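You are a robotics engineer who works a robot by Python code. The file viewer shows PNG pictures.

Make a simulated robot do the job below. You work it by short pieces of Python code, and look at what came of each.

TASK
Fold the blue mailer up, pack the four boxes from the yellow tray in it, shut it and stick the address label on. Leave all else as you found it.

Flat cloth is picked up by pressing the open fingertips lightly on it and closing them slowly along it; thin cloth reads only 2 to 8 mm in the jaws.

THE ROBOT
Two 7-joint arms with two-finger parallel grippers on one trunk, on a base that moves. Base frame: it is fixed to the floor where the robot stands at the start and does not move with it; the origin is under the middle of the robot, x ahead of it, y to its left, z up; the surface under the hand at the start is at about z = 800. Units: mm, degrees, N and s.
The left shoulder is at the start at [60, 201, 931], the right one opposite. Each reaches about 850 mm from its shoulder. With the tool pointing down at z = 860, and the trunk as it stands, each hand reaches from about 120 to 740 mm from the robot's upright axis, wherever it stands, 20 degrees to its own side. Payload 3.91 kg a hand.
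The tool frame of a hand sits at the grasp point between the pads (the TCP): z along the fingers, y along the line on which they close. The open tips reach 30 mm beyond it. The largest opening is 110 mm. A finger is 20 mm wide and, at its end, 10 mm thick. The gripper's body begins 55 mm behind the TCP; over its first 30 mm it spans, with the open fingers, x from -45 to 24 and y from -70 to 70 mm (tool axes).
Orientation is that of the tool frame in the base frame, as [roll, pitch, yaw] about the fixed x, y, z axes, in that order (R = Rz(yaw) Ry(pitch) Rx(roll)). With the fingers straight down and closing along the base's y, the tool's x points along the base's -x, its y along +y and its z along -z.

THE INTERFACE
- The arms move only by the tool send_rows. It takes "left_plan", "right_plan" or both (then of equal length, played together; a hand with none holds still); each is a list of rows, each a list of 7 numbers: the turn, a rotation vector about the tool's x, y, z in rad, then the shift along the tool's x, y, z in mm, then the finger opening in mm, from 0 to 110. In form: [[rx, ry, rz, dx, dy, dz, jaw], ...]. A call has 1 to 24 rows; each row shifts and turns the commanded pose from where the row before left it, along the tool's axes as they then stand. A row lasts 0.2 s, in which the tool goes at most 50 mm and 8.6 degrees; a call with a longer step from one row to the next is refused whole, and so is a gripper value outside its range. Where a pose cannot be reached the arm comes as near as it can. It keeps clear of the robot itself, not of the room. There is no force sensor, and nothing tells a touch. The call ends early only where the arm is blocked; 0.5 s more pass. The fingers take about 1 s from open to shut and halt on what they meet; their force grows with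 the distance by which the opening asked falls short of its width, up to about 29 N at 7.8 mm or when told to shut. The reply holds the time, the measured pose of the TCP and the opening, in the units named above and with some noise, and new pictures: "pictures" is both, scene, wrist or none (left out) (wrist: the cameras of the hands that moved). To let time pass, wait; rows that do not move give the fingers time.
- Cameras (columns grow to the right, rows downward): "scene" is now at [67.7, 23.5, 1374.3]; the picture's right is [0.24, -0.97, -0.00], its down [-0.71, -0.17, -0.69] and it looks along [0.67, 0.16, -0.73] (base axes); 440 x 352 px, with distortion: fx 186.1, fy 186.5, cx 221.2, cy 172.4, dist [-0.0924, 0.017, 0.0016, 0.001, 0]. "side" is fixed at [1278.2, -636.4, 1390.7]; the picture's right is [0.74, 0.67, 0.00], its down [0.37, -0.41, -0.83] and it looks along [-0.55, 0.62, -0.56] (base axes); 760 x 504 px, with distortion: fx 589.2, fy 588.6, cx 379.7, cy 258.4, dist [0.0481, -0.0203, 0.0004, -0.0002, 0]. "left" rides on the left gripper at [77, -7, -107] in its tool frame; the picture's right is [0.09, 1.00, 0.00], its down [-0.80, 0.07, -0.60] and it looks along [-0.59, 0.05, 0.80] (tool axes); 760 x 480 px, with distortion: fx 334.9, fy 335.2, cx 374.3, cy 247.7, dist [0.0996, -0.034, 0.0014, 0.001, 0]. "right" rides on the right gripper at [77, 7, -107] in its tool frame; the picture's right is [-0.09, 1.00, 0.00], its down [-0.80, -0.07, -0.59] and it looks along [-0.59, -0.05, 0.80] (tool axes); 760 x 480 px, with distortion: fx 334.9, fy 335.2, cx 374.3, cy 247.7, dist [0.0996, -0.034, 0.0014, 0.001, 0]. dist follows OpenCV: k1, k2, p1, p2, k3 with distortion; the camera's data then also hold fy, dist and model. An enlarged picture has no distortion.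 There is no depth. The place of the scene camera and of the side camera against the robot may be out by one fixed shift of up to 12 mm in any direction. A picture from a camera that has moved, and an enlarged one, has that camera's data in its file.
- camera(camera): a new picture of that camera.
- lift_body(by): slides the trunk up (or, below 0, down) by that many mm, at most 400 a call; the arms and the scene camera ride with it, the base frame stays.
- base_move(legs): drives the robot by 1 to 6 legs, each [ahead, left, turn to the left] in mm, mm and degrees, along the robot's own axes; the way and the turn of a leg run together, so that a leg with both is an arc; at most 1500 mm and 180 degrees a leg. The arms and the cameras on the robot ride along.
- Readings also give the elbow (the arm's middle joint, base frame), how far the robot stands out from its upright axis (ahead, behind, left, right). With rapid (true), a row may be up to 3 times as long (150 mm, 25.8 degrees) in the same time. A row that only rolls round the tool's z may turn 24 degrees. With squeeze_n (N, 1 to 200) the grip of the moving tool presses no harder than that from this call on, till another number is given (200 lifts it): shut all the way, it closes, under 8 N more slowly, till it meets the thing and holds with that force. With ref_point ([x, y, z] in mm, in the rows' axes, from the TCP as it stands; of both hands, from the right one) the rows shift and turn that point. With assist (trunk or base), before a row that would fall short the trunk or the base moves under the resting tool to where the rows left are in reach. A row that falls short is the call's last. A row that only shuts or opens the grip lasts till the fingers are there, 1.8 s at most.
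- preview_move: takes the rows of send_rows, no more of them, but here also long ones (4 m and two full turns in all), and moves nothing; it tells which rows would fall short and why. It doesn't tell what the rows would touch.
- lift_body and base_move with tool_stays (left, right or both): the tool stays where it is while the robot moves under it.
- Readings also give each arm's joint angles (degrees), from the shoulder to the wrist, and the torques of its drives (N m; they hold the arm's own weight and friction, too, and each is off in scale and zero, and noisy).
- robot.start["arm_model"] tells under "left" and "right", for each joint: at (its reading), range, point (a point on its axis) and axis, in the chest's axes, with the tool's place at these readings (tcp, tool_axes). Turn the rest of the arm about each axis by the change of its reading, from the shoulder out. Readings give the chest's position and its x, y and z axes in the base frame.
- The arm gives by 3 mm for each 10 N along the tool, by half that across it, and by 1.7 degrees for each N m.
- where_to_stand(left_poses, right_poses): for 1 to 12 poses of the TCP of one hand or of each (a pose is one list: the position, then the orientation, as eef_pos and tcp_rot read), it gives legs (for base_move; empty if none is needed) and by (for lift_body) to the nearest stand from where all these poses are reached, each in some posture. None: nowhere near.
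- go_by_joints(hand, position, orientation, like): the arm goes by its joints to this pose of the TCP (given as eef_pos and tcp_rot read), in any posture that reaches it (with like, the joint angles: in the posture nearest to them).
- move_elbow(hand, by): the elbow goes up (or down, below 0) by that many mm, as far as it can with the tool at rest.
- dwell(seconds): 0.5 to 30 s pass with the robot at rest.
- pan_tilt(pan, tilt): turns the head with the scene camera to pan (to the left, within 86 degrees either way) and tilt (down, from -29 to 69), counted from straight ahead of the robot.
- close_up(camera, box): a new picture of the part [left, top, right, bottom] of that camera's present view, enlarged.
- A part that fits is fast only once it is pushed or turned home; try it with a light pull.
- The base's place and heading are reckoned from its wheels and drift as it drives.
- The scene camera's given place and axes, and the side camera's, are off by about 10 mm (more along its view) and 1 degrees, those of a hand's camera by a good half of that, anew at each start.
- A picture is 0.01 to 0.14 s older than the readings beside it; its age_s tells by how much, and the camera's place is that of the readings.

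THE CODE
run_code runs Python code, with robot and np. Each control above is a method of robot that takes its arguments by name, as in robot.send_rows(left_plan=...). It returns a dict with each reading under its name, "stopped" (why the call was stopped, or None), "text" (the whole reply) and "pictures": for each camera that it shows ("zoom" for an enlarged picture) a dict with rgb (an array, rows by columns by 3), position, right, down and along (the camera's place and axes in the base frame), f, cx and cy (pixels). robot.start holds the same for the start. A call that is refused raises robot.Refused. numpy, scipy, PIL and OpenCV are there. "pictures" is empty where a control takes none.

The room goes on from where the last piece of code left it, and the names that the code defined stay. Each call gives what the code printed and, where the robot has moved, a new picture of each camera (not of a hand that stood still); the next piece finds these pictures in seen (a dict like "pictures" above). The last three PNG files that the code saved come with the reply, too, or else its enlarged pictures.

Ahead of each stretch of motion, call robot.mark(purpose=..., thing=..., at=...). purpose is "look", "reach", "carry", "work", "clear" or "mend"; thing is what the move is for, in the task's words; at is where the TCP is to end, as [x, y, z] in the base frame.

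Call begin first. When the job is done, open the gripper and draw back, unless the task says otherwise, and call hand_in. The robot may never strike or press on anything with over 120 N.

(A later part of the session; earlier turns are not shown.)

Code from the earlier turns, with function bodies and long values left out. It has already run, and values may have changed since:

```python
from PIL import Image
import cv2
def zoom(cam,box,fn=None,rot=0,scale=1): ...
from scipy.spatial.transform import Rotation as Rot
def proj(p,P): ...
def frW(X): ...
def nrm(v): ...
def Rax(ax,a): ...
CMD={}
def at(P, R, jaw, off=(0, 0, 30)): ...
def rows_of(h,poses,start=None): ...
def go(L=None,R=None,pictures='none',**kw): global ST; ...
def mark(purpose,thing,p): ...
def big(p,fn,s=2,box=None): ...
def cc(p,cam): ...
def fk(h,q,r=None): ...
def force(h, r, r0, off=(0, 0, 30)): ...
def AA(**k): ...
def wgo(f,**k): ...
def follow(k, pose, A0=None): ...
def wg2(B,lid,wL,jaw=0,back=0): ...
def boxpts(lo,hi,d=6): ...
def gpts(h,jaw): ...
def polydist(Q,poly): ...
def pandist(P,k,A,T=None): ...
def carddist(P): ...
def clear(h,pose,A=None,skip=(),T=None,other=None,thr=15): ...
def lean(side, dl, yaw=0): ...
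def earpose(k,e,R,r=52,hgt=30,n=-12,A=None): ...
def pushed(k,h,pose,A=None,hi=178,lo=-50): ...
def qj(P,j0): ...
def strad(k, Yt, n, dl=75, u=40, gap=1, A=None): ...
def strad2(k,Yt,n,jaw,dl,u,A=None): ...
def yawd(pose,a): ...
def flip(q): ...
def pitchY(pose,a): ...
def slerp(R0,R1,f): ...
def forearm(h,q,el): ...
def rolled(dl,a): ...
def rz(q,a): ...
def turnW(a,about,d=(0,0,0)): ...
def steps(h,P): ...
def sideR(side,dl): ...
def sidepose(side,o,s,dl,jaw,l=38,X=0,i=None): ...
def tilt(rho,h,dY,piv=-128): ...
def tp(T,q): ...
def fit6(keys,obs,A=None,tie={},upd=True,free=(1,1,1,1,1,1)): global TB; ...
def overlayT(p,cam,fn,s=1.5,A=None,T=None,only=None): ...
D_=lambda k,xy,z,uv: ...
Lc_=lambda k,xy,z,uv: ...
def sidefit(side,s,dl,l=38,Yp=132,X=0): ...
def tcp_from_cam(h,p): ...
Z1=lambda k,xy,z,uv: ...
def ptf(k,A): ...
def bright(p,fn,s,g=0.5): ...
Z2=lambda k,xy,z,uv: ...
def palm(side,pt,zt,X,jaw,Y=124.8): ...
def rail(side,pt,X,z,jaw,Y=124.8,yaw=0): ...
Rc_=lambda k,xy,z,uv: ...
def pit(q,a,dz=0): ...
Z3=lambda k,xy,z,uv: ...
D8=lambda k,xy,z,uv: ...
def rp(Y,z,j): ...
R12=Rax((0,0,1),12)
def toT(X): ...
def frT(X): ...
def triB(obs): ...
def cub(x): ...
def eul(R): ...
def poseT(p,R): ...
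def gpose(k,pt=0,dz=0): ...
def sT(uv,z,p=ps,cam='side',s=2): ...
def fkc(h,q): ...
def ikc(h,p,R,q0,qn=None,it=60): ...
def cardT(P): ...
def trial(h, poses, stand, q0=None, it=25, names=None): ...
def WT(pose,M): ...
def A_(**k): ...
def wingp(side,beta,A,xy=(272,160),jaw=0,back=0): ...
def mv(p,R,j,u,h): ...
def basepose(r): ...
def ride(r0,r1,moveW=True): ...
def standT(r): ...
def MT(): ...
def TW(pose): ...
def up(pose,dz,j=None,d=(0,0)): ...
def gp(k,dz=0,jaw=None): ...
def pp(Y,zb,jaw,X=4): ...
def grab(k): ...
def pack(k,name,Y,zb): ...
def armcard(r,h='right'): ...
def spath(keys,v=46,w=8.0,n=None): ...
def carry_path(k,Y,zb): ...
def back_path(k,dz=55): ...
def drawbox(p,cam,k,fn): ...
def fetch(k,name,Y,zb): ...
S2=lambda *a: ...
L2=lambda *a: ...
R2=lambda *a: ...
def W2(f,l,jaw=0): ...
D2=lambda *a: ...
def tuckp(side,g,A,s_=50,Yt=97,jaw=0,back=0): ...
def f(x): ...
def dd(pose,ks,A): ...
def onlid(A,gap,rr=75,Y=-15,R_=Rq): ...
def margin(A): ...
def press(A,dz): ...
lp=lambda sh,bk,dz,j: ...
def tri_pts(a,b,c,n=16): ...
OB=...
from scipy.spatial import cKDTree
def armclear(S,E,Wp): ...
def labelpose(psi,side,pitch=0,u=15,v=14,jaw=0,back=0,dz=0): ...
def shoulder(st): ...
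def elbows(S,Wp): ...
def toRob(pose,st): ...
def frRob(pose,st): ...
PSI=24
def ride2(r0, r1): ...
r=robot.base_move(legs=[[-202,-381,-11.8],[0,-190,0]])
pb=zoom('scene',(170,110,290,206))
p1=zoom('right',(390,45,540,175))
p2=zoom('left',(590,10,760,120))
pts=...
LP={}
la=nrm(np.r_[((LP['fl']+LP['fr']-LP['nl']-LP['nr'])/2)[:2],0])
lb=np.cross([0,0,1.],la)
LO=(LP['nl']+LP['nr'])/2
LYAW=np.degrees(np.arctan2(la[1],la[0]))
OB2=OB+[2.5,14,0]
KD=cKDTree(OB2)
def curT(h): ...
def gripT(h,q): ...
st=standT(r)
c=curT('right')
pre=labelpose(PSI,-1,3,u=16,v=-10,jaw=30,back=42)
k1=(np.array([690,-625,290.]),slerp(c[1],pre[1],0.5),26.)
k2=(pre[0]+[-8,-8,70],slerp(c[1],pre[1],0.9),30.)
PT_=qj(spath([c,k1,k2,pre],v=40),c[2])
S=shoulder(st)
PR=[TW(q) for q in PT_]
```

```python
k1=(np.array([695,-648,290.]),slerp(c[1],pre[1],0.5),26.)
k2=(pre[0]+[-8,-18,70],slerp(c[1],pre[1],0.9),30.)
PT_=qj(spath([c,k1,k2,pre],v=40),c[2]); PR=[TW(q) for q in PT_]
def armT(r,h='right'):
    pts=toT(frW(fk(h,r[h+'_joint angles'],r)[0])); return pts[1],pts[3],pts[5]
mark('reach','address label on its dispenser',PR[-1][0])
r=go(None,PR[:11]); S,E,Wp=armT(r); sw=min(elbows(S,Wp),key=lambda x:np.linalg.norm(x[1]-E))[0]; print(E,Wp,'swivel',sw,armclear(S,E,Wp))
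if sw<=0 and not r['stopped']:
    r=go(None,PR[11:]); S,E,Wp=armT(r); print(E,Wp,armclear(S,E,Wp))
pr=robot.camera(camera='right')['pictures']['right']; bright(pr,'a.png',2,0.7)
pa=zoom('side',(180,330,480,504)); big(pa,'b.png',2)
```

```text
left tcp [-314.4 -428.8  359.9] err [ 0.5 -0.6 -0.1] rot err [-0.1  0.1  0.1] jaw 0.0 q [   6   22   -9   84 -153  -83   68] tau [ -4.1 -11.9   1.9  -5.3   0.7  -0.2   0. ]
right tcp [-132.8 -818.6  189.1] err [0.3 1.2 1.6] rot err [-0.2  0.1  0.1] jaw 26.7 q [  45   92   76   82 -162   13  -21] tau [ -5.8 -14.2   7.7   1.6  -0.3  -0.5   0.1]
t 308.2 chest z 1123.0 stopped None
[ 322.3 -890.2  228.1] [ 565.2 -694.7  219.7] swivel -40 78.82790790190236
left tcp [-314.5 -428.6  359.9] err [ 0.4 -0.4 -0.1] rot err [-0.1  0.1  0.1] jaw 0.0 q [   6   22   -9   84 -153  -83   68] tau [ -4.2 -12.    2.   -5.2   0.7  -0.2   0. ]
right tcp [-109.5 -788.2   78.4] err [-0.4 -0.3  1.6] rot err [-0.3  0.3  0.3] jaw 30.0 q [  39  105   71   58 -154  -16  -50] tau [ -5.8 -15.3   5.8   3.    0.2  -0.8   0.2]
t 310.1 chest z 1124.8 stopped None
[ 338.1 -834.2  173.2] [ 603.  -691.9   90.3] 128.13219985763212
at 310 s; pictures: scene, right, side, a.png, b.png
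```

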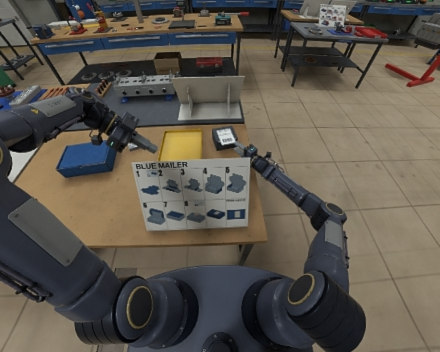

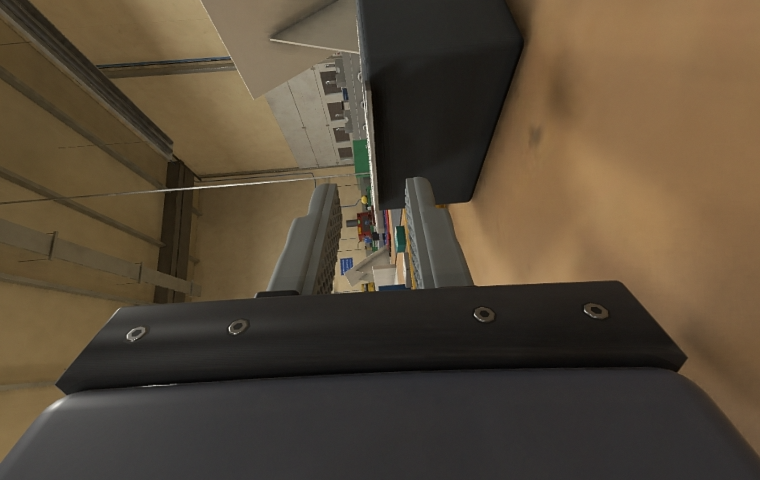

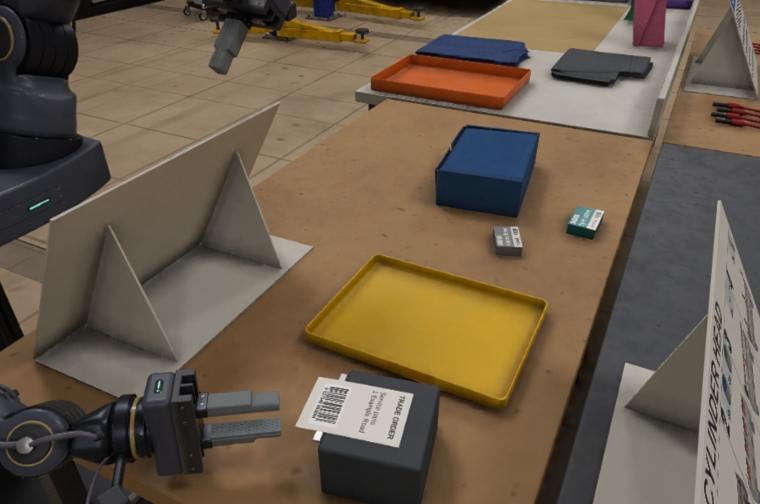

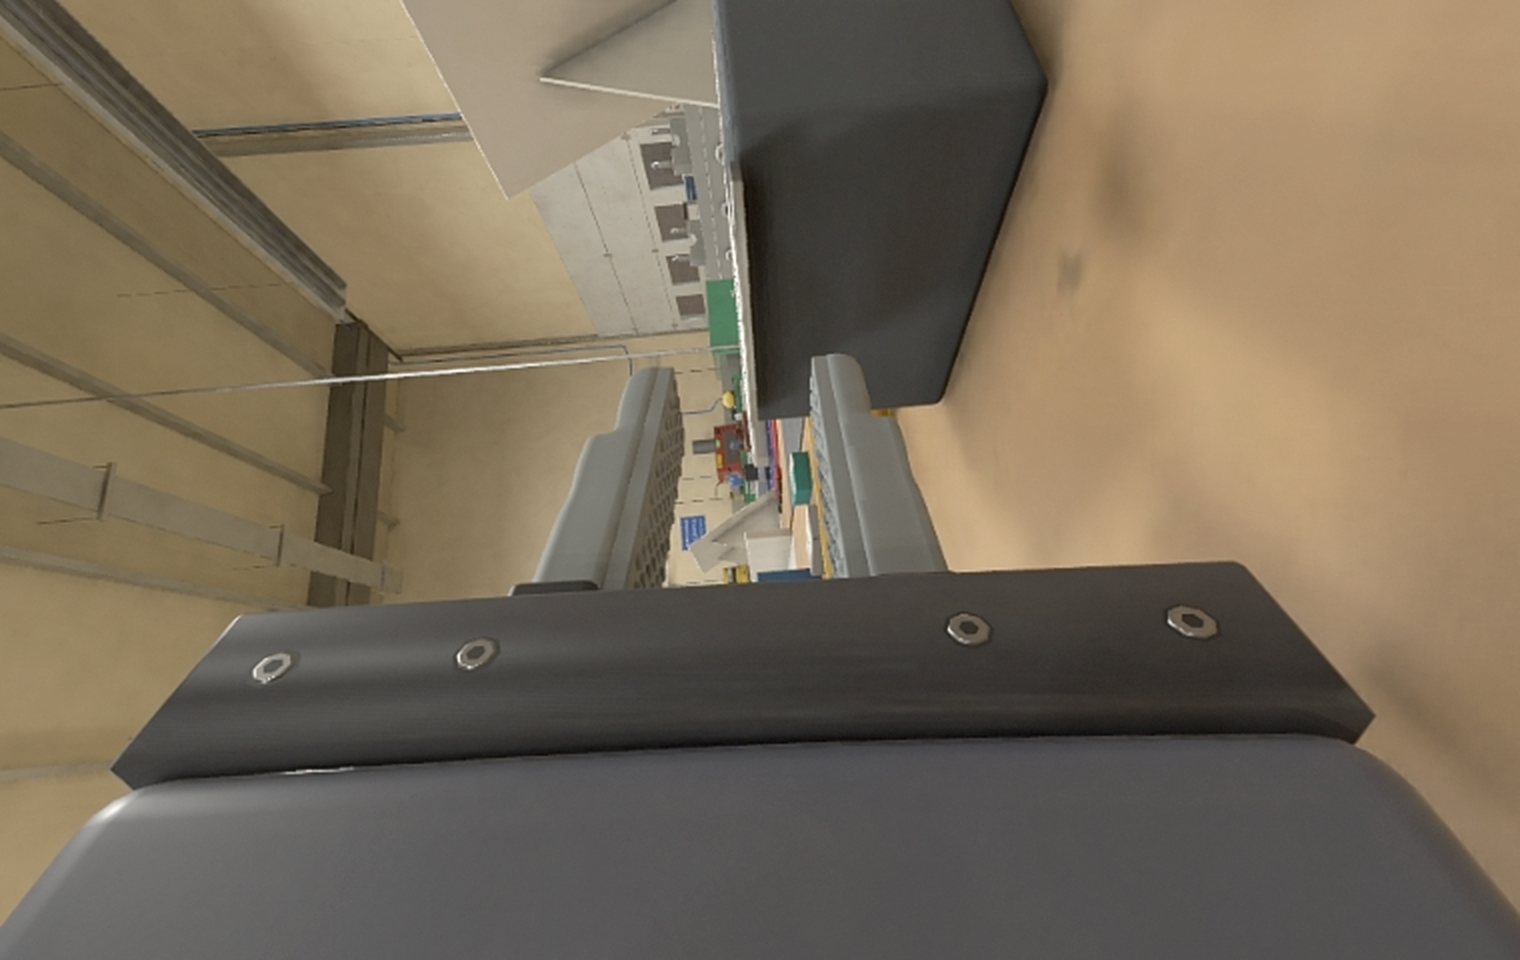

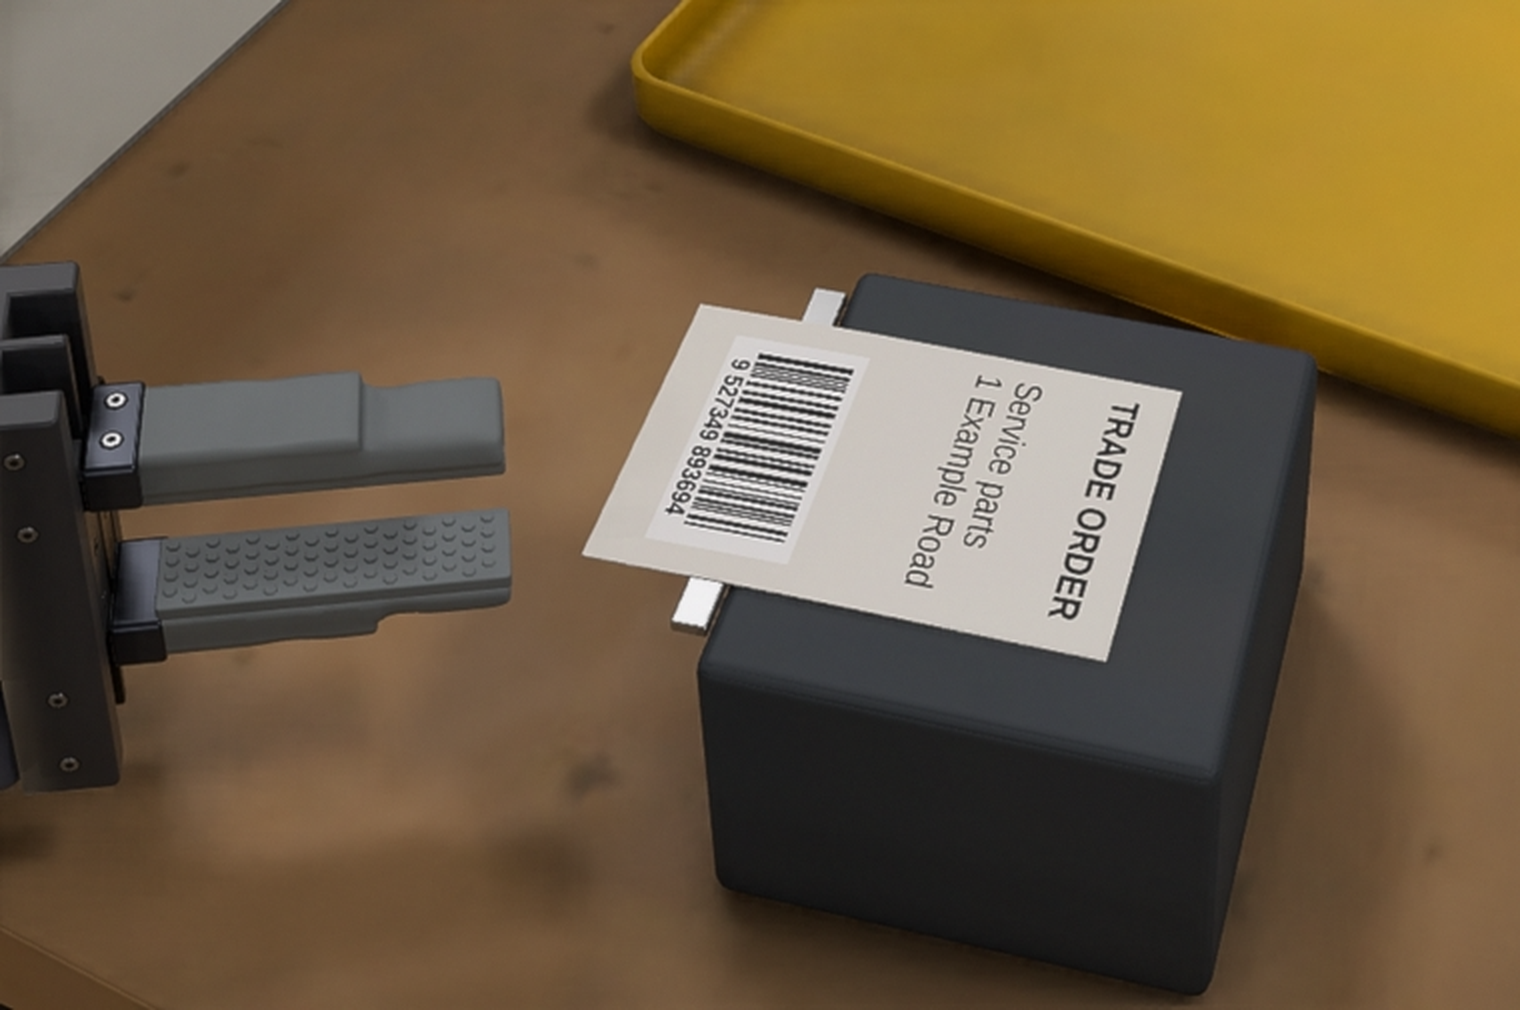

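```python
p1=zoom('right',(300,60,460,240))
im=np.array(Image.fromarray(p1['rgb']).resize((1520,960),Image.LANCZOS))
for k,v in LP.items():
    X=v.copy(); X[2]=LO[2]; uv=(proj(cc(p1,'right'),frT([X]))[0]+0.5)*2-0.5; print(k,uv); cv2.circle(im,tuple(int(a) for a in uv),5,(255,0,0),1,cv2.LINE_AA)
Image.fromarray(im).save('a.png')
pb=zoom('scene',(200,115,260,163)); big(pb,'b.png',2.5)
q=(toT(r['right_eef_pos']),R12.T@Rot.from_euler('xyz',r['right_tcp_rot'],degrees=True).as_matrix())
print(q[0],q[1]); 
print((proj(cc(pb,'scene'),frT([q[0]+q[1]@[sx*10,-25,30] for sx in (-1,1)]+[LP['nl'],LP['nr']]))+0.5)*2.5-0.5)
```

```text
nl [757.3 920.6]
fl [694.1 295. ]
fr [ 647.8 -241.1]
nr [721.6 463.1]
bar_l [745.3 811.8]
bar_r [691.2 146.5]
[ 763.6 -564.7   78.4] [[ 0.6 -0.   0.8]
 [-0.8 -0.   0.6]
 [ 0.  -1.  -0.1]]
[[623.  501.3]
 [676.3 470.1]
 [407.2 550.6]
 [659.  503.1]]
at 310 s; pictures: a.png, b.png
```

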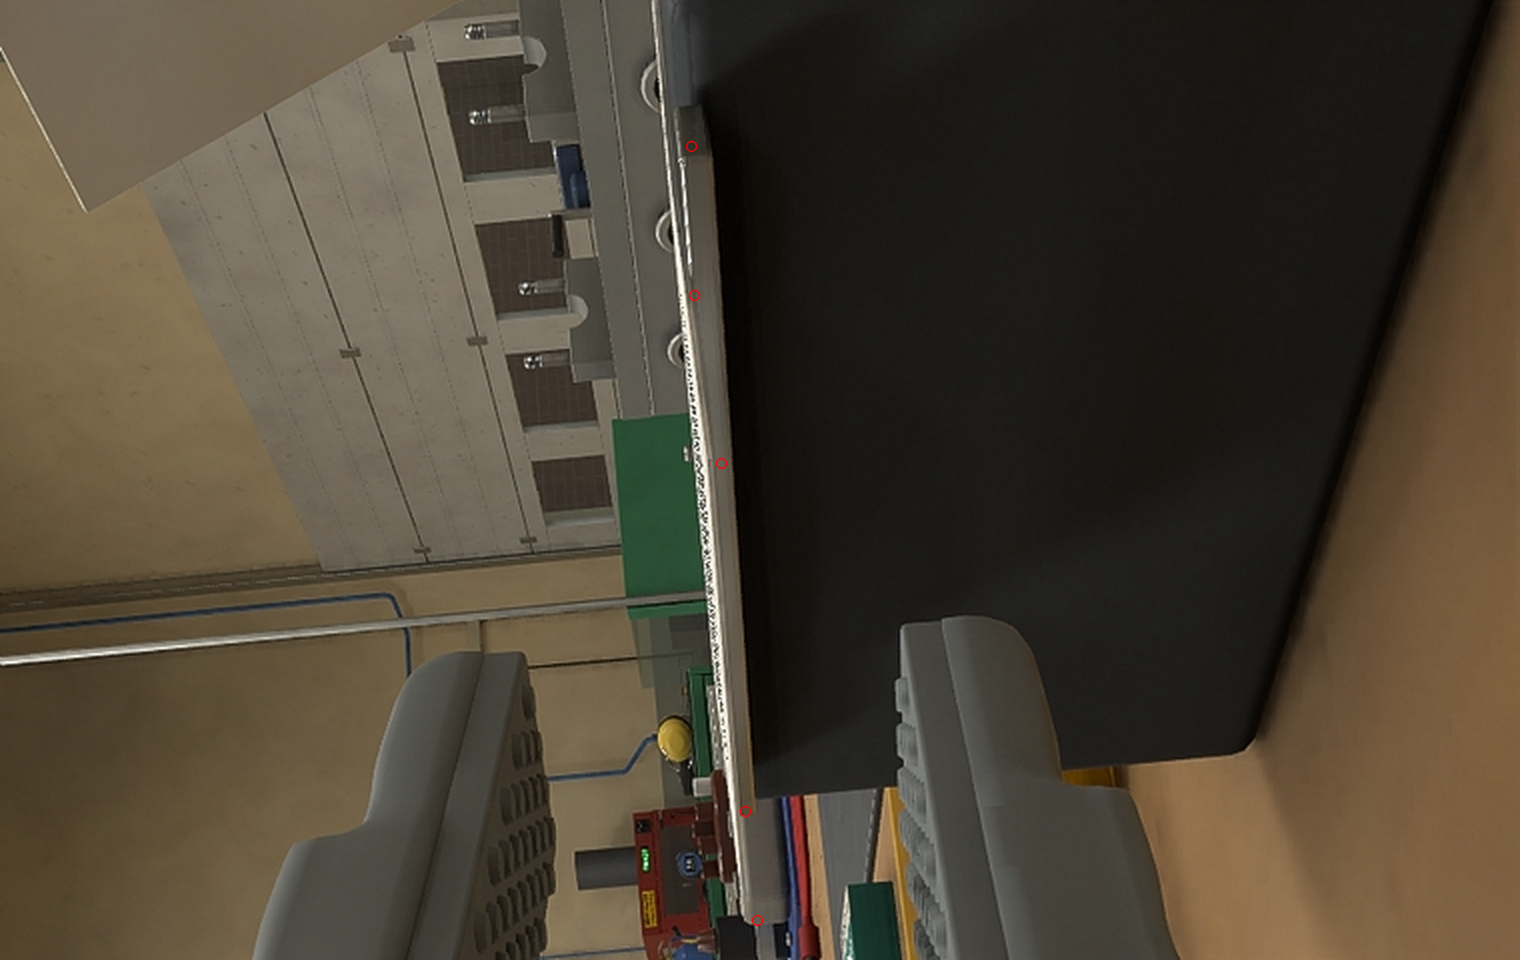

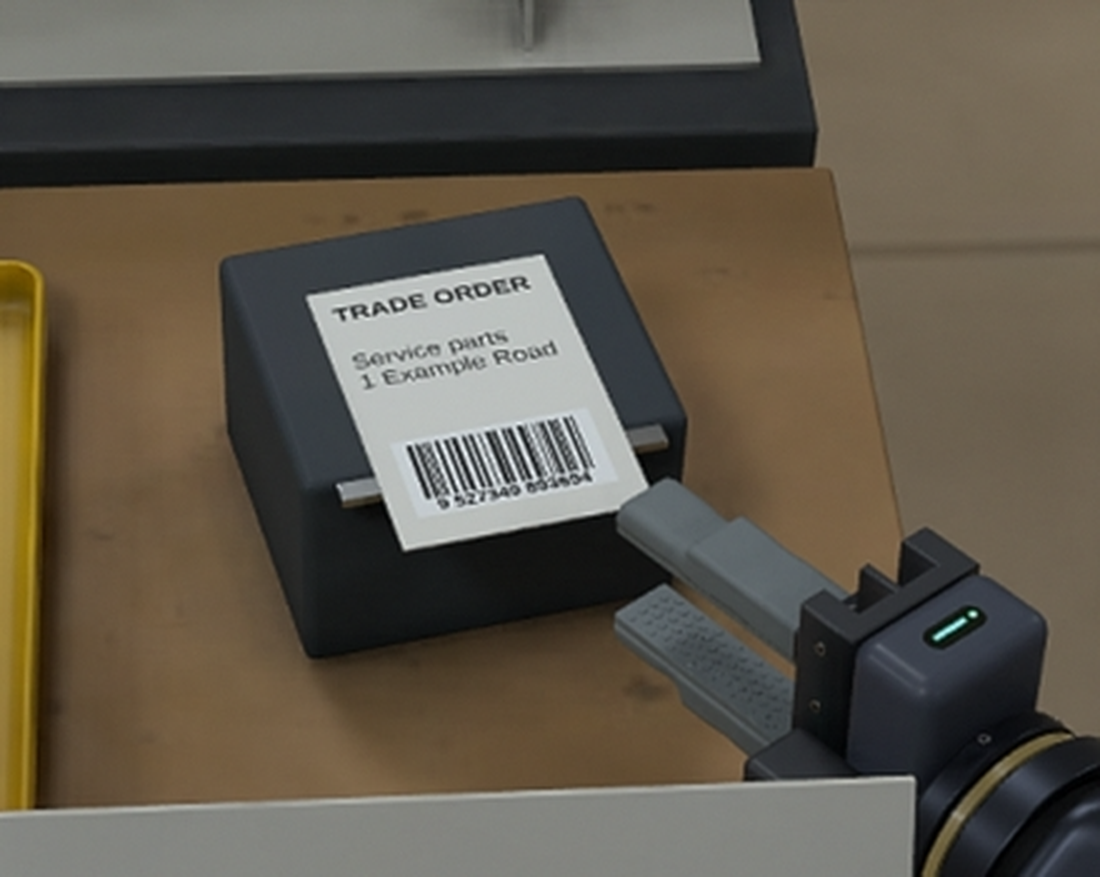

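```python
g=labelpose(PSI,-1,2,u=16,v=-10,jaw=30,dz=-0.3)
PR=[TW(q) for q in spath([curT('right'),g],v=16,n=4)]; PR=[(a,b,30. if i<2 else 18.) for i,(a,b,j) in enumerate(PR)]
PR+=[(PR[-1][0],PR[-1][1],0.)]*2
mark('reach','address label on its dispenser',PR[-1][0])
r=go(None,PR); rL0=r
p1=zoom('right',(300,60,460,240)); big(p1,'a.png',1.5)
pa=zoom('side',(230,340,470,500)); big(pa,'b.png',1.5)
```

```text
left tcp [-316.2 -426.8  359.5] err [-1.3  1.5 -0.5] rot err [-0.1  0.1  0.1] jaw 0.0 q [   6   22   -9   84 -153  -83   68] tau [ -4.3 -11.9   1.9  -5.5   0.8  -0.3   0.1]
right tcp [ -72.  -765.5   76.3] err [0.3 2.4 2.6] rot err [ 0.1 -0.3  0.4] jaw 0.4 q [  29  104   65   45 -140  -23  -55] tau [ -5.5 -14.1   4.    1.2   0.    0.    0. ]
t 312.2 chest z 1124.6 stopped None
at 312 s; pictures: scene, right, side, a.png, b.png
```

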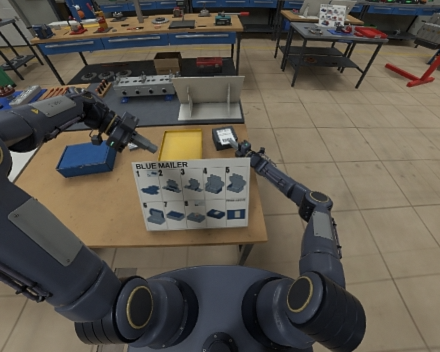

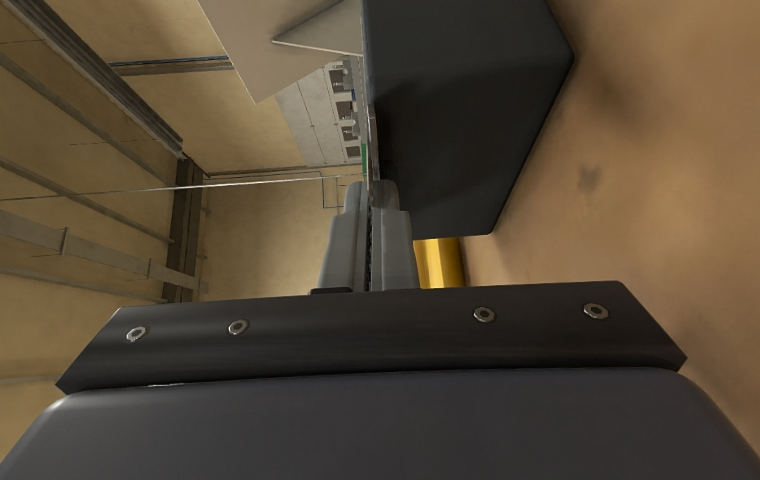

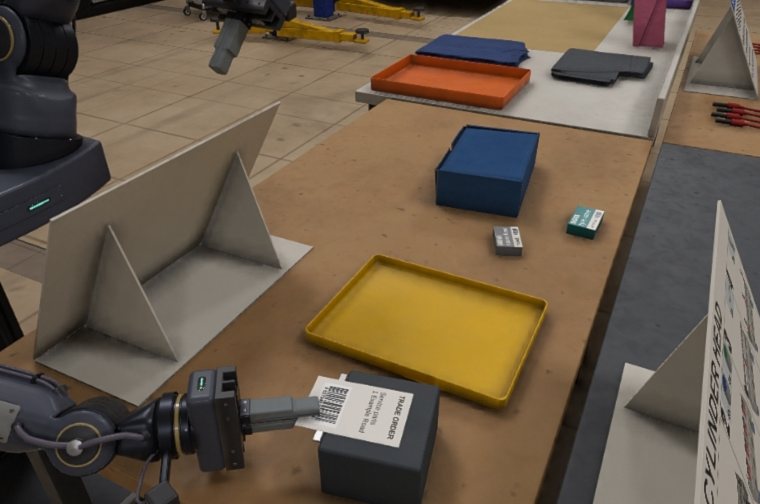

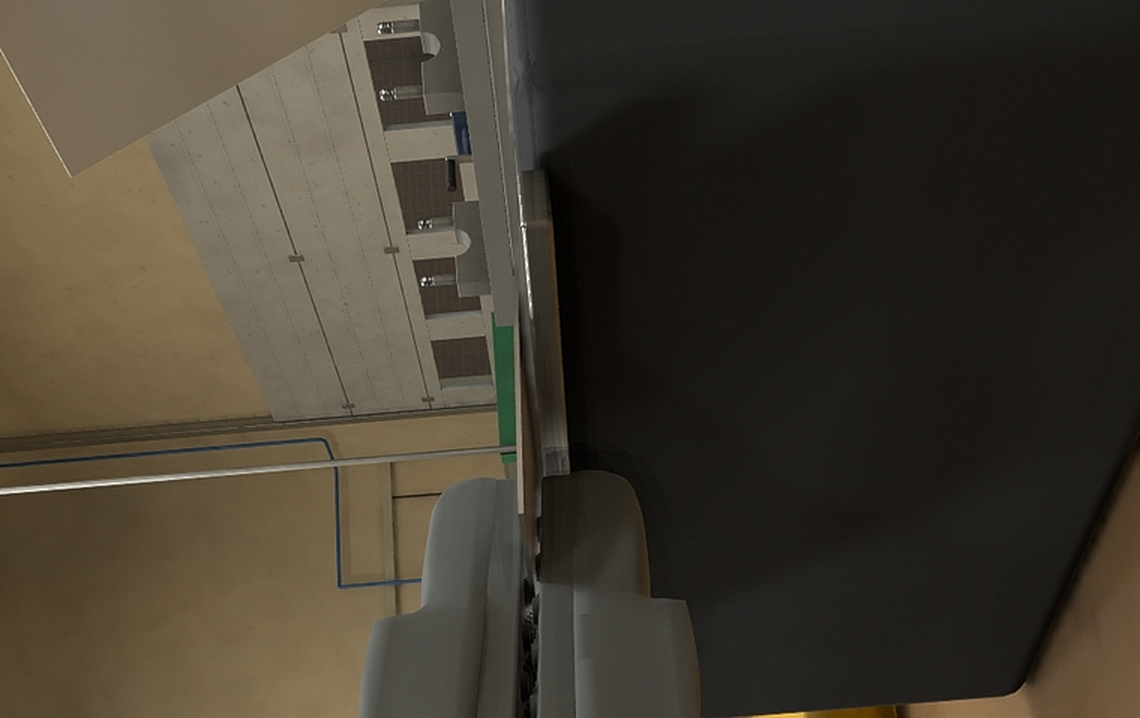

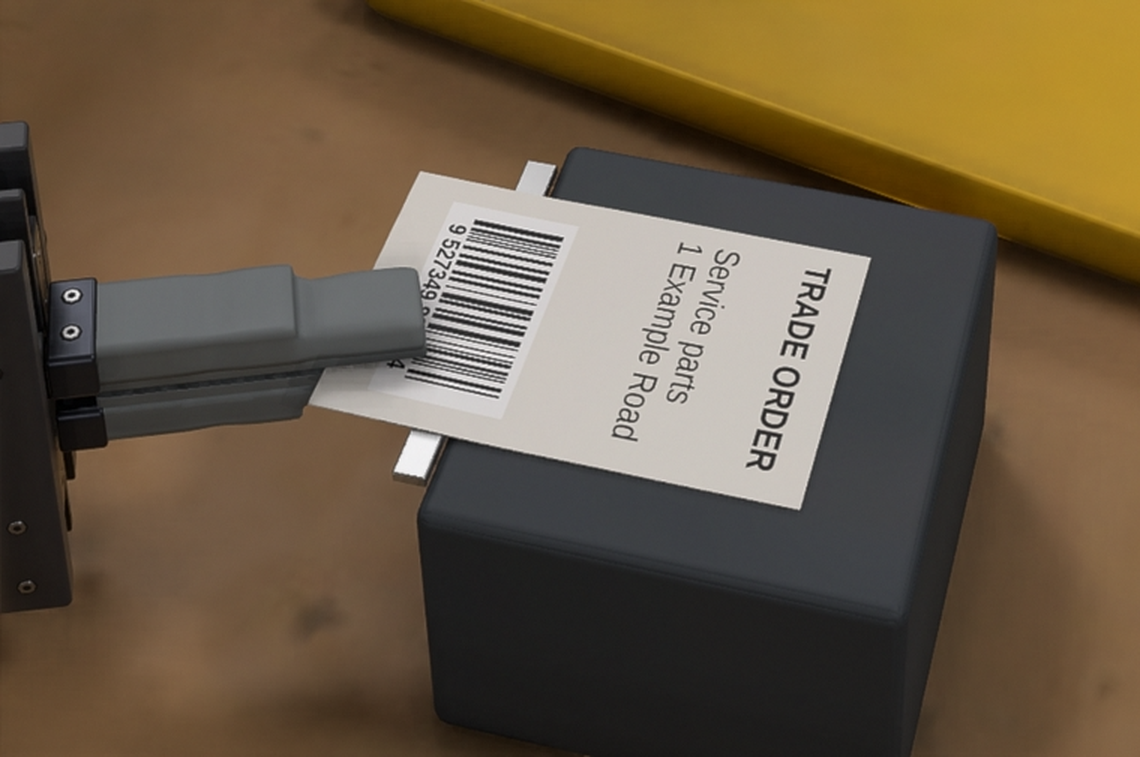

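```python
g0=curT('right'); tip0=g0[0]+30*g0[1][:,2]
def peel(fw,upz,tl): return at(tip0+la*fw+[0,0,upz],Rax(lb,tl)@g0[1],0.)
PT_=[peel(0.5,4,3),peel(2,10,7),peel(4,17,11),peel(6.5,24,14),peel(8,28,15)]
PR=[TW(q) for q in PT_]; print(steps('right',PR),[int(KD.query(gripT('right',q))[0].min()) for q in PT_])
mark('work','address label: peel it off the dispenser',PR[-1][0])
r=go(None,PR); print(force('right',r,rL0))
pr=robot.camera(camera='right')['pictures']['right']; bright(pr,'a.png',1.5,0.7)
pa=zoom('side',(230,340,470,500)); big(pa,'b.png',1.5)
p2=zoom('left',(560,0,760,140)); big(p2,'c.png',1.5)
```

```text
(np.float64(4.0), np.float64(9.2)) [144, 137, 130, 125, 124]
left tcp [-316.1 -426.8  359.5] err [-1.2  1.4 -0.5] rot err [-0.1  0.1  0.1] jaw 0.0 q [   6   22   -9   84 -153  -83   68] tau [ -4.2 -12.1   1.9  -5.3   0.7  -0.2   0. ]
right tcp [ -62.2 -765.4  109.3] err [0.9 1.8 0.5] rot err [-0.5 -0.1  0.3] jaw 0.3 q [  21   87   43   50 -131  -15  -32] tau [ -7.2 -17.7   5.2  -2.3   0.1  -0.7   0.2]
t 314.4 chest z 1122.0 stopped None
[ 4.7 -0.2  4.8]
at 314 s; pictures: scene, right, side, a.png, b.png, c.png
```

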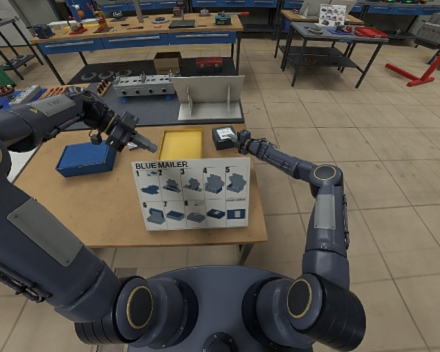

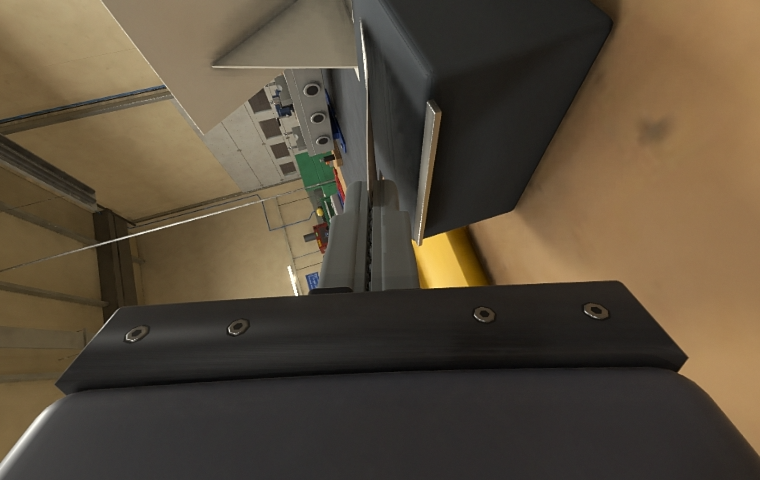

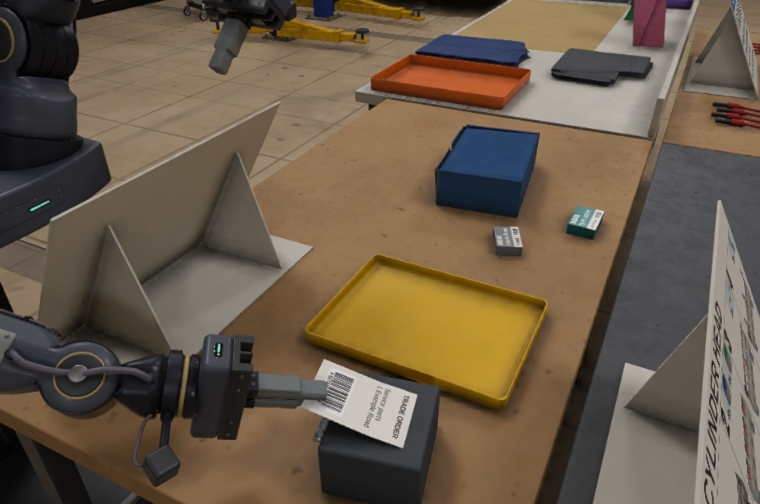

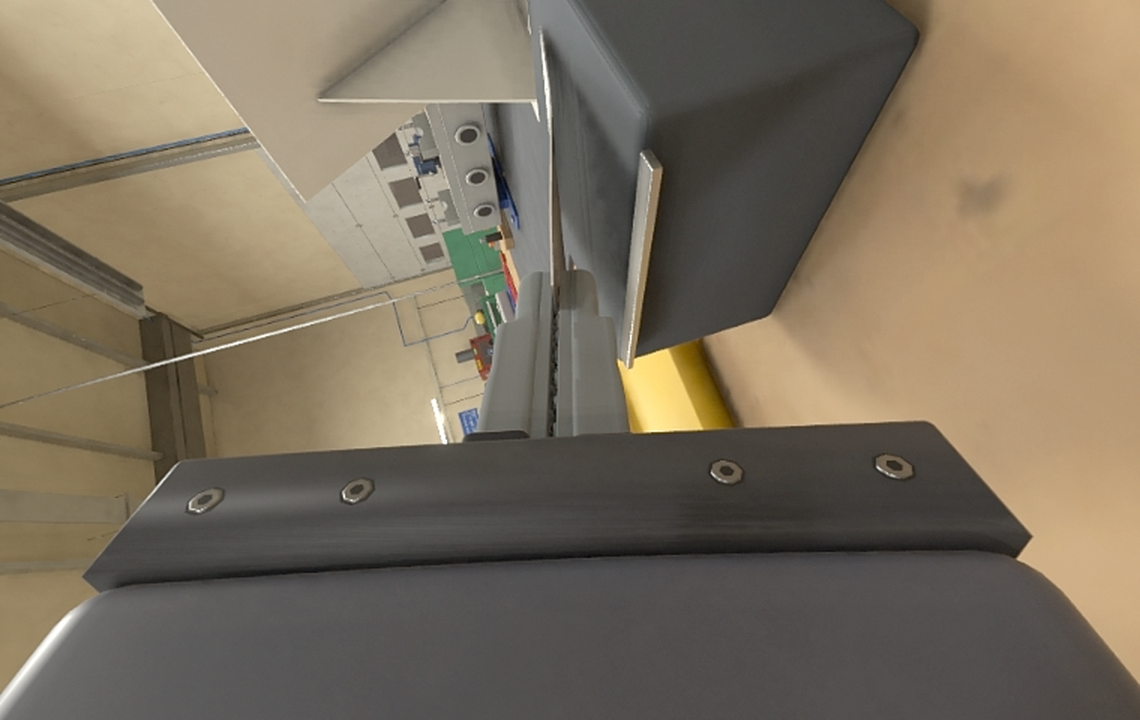

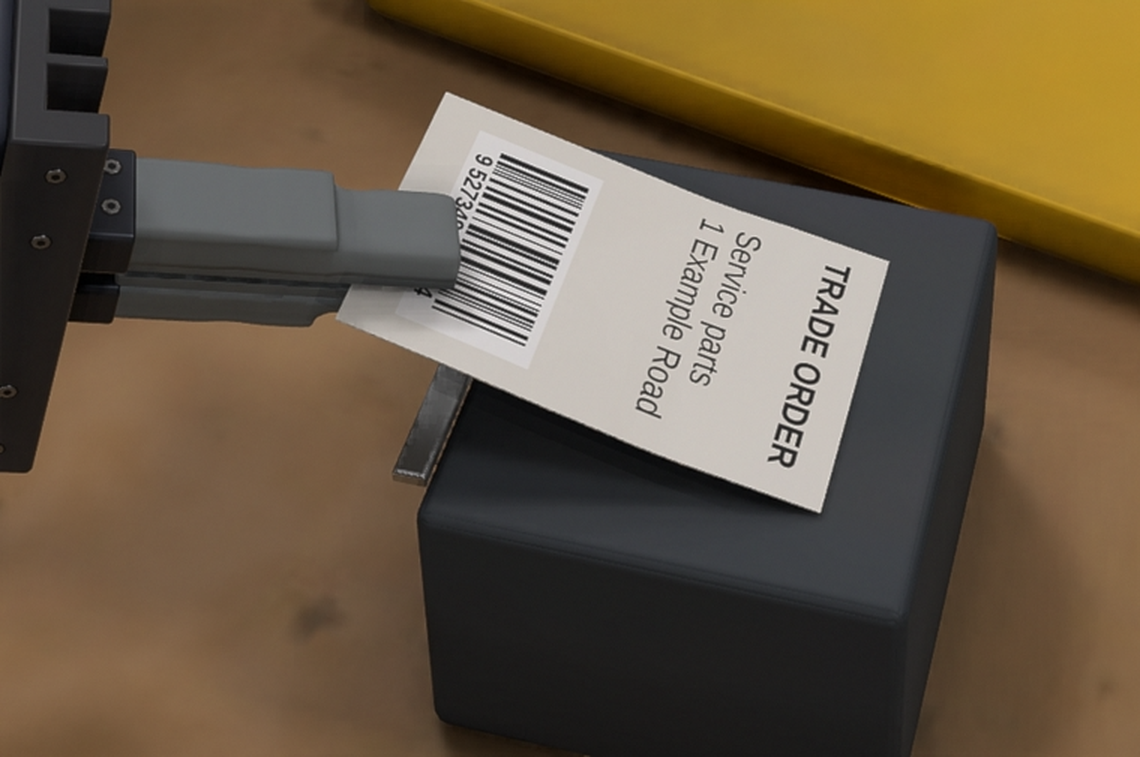

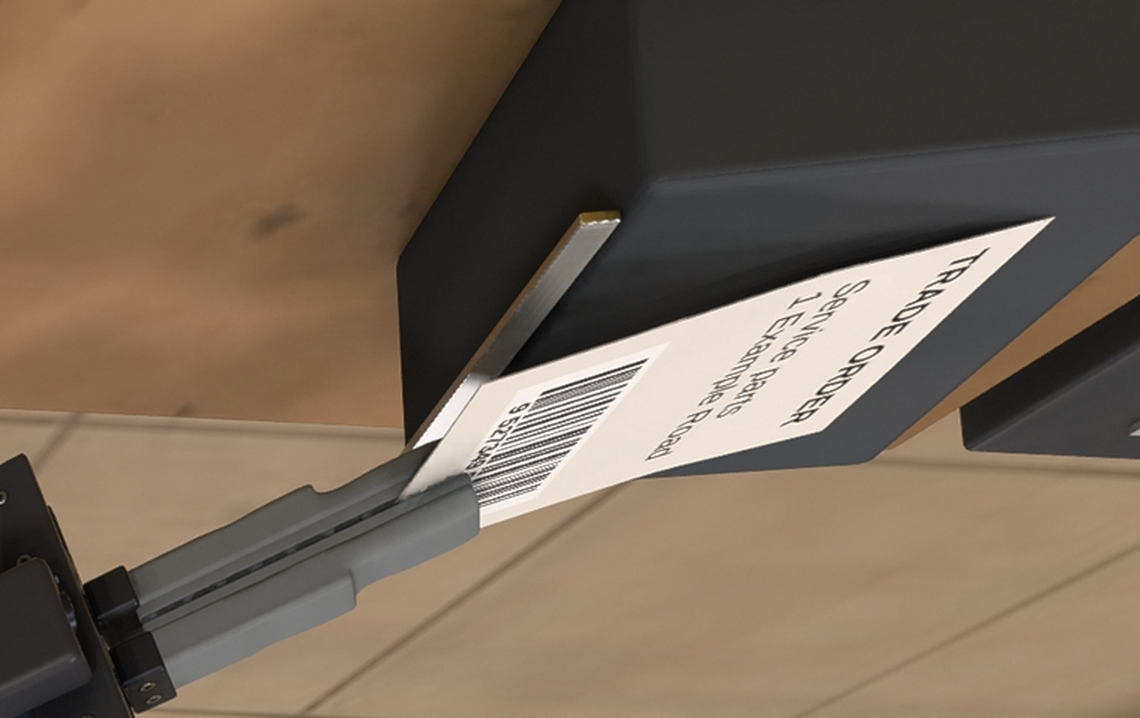

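```python
c=curT('right'); e=(np.array([735,-555,385.]),Rax(lb,-3)@c[1],0.)
PT_=spath([c,(c[0]+[-2,0,70],c[1],0.),(np.array([775,-552,290.]),e[1],0.),e],v=38)
S=shoulder(standT(r))
for q in PT_:
    Wp=q[0]-205*q[1][:,2]; print(np.round(q[0]),int(KD.query(gripT('right',q))[0].min()),np.round(Wp),[int(armclear(S,E,Wp)) for sw,E in elbows(S,Wp)][:6])
PR=[TW(q) for q in PT_]
t=robot.preview_move(right_plan=rows_of('right',PR))['text']; print(t)
```

```text
[ 805. -536.  124.] 117 [ 653. -662.  179.] [82, 74, 65, 55, 44, 32]
[ 805. -536.  154.] 104 [ 653. -662.  210.] [81, 74, 67, 58, 49, 39]
[ 803. -536.  187.] 94 [ 651. -662.  242.] [82, 78, 73, 66, 59, 50]
[ 797. -540.  219.] 90 [ 644. -666.  271.] [89, 86, 83, 78, 72, 65]
[ 788. -546.  251.] 92 [ 634. -673.  300.] [93, 93, 93, 92, 88, 83]
[ 778. -551.  282.] 97 [ 623. -678.  329.] [99, 99, 99, 99, 99, 99]
[ 767. -553.  313.] 109 [ 612. -680.  359.] [110, 110, 110, 110, 110, 110]
[ 754. -554.  344.] 119 [ 600. -681.  390.] [126, 126, 126, 126, 126, 126]
[ 742. -555.  371.] 123 [ 587. -681.  417.] [143, 143, 143, 143, 143, 143]
[ 735. -555.  385.] 127 [ 580. -681.  431.] [152, 152, 152, 152, 152, 152]
every row is in reach
at 314 s; pictures: scene, side
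```

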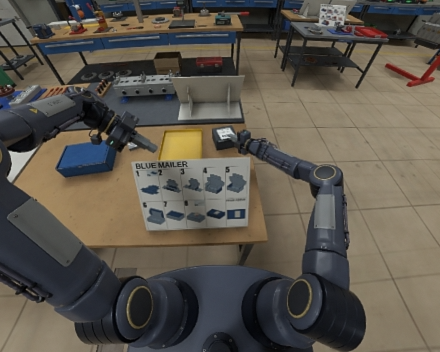

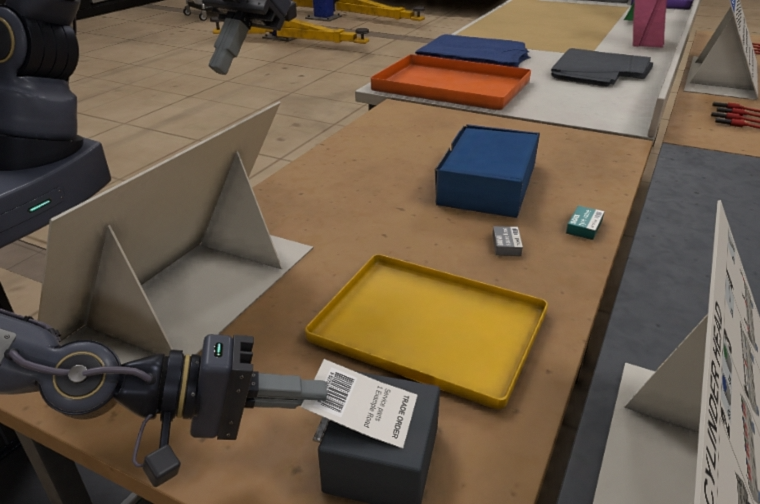

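```python
mark('carry','address label: lift it over the card',PR[-1][0])
r=go(None,PR); S,E,Wp=armT(r); print(S,E,Wp)
def sweep(r,d):
    out=[]
    for h in ('left','right'):
        S,E,Wp=armT(r,h); G=gripT(h,curT(h))
        out.append((h,min(int(armclear(S+u*d,E+u*d,Wp+u*d)) for u in np.linspace(0,1,30)),min(int(KD.query(G+u*d)[0].min()) for u in np.linspace(0,1,30))))
    return out
print(sweep(r,np.array([79,668,0.])))
pr=robot.camera(camera='right')['pictures']['right']; bright(pr,'a.png',1.5,0.7)
pb=zoom('scene',(170,60,320,180)); big(pb,'b.png',2.5)
pa=zoom('side',(200,0,600,260)); big(pa,'c.png',1.5)
```

```text
left tcp [-316.2 -426.9  359.6] err [-1.3  1.4 -0.4] rot err [-0.1  0.1  0.1] jaw 0.0 q [   6   22   -9   84 -153  -83   68] tau [ -4.2 -11.9   1.9  -5.4   0.7  -0.2   0.1]
right tcp [-135.1 -770.4  386.5] err [0.9 3.3 1.5] rot err [-0.3  0.3 -0.1] jaw 0.3 q [  17   45   35   78 -122  -12  -12] tau [ -5.9 -15.2   5.2  -5.3   0.1  -0.4   0.2]
t 316.7 chest z 1124.6 stopped None
[  85.9 -668.8  324.9] [ 315.3 -818.4  523. ] [ 579.9 -679.   434.3]
[('left', 197, 67), ('right', 128, 124)]
at 317 s; pictures: scene, right, side, a.png, b.png, c.png
```

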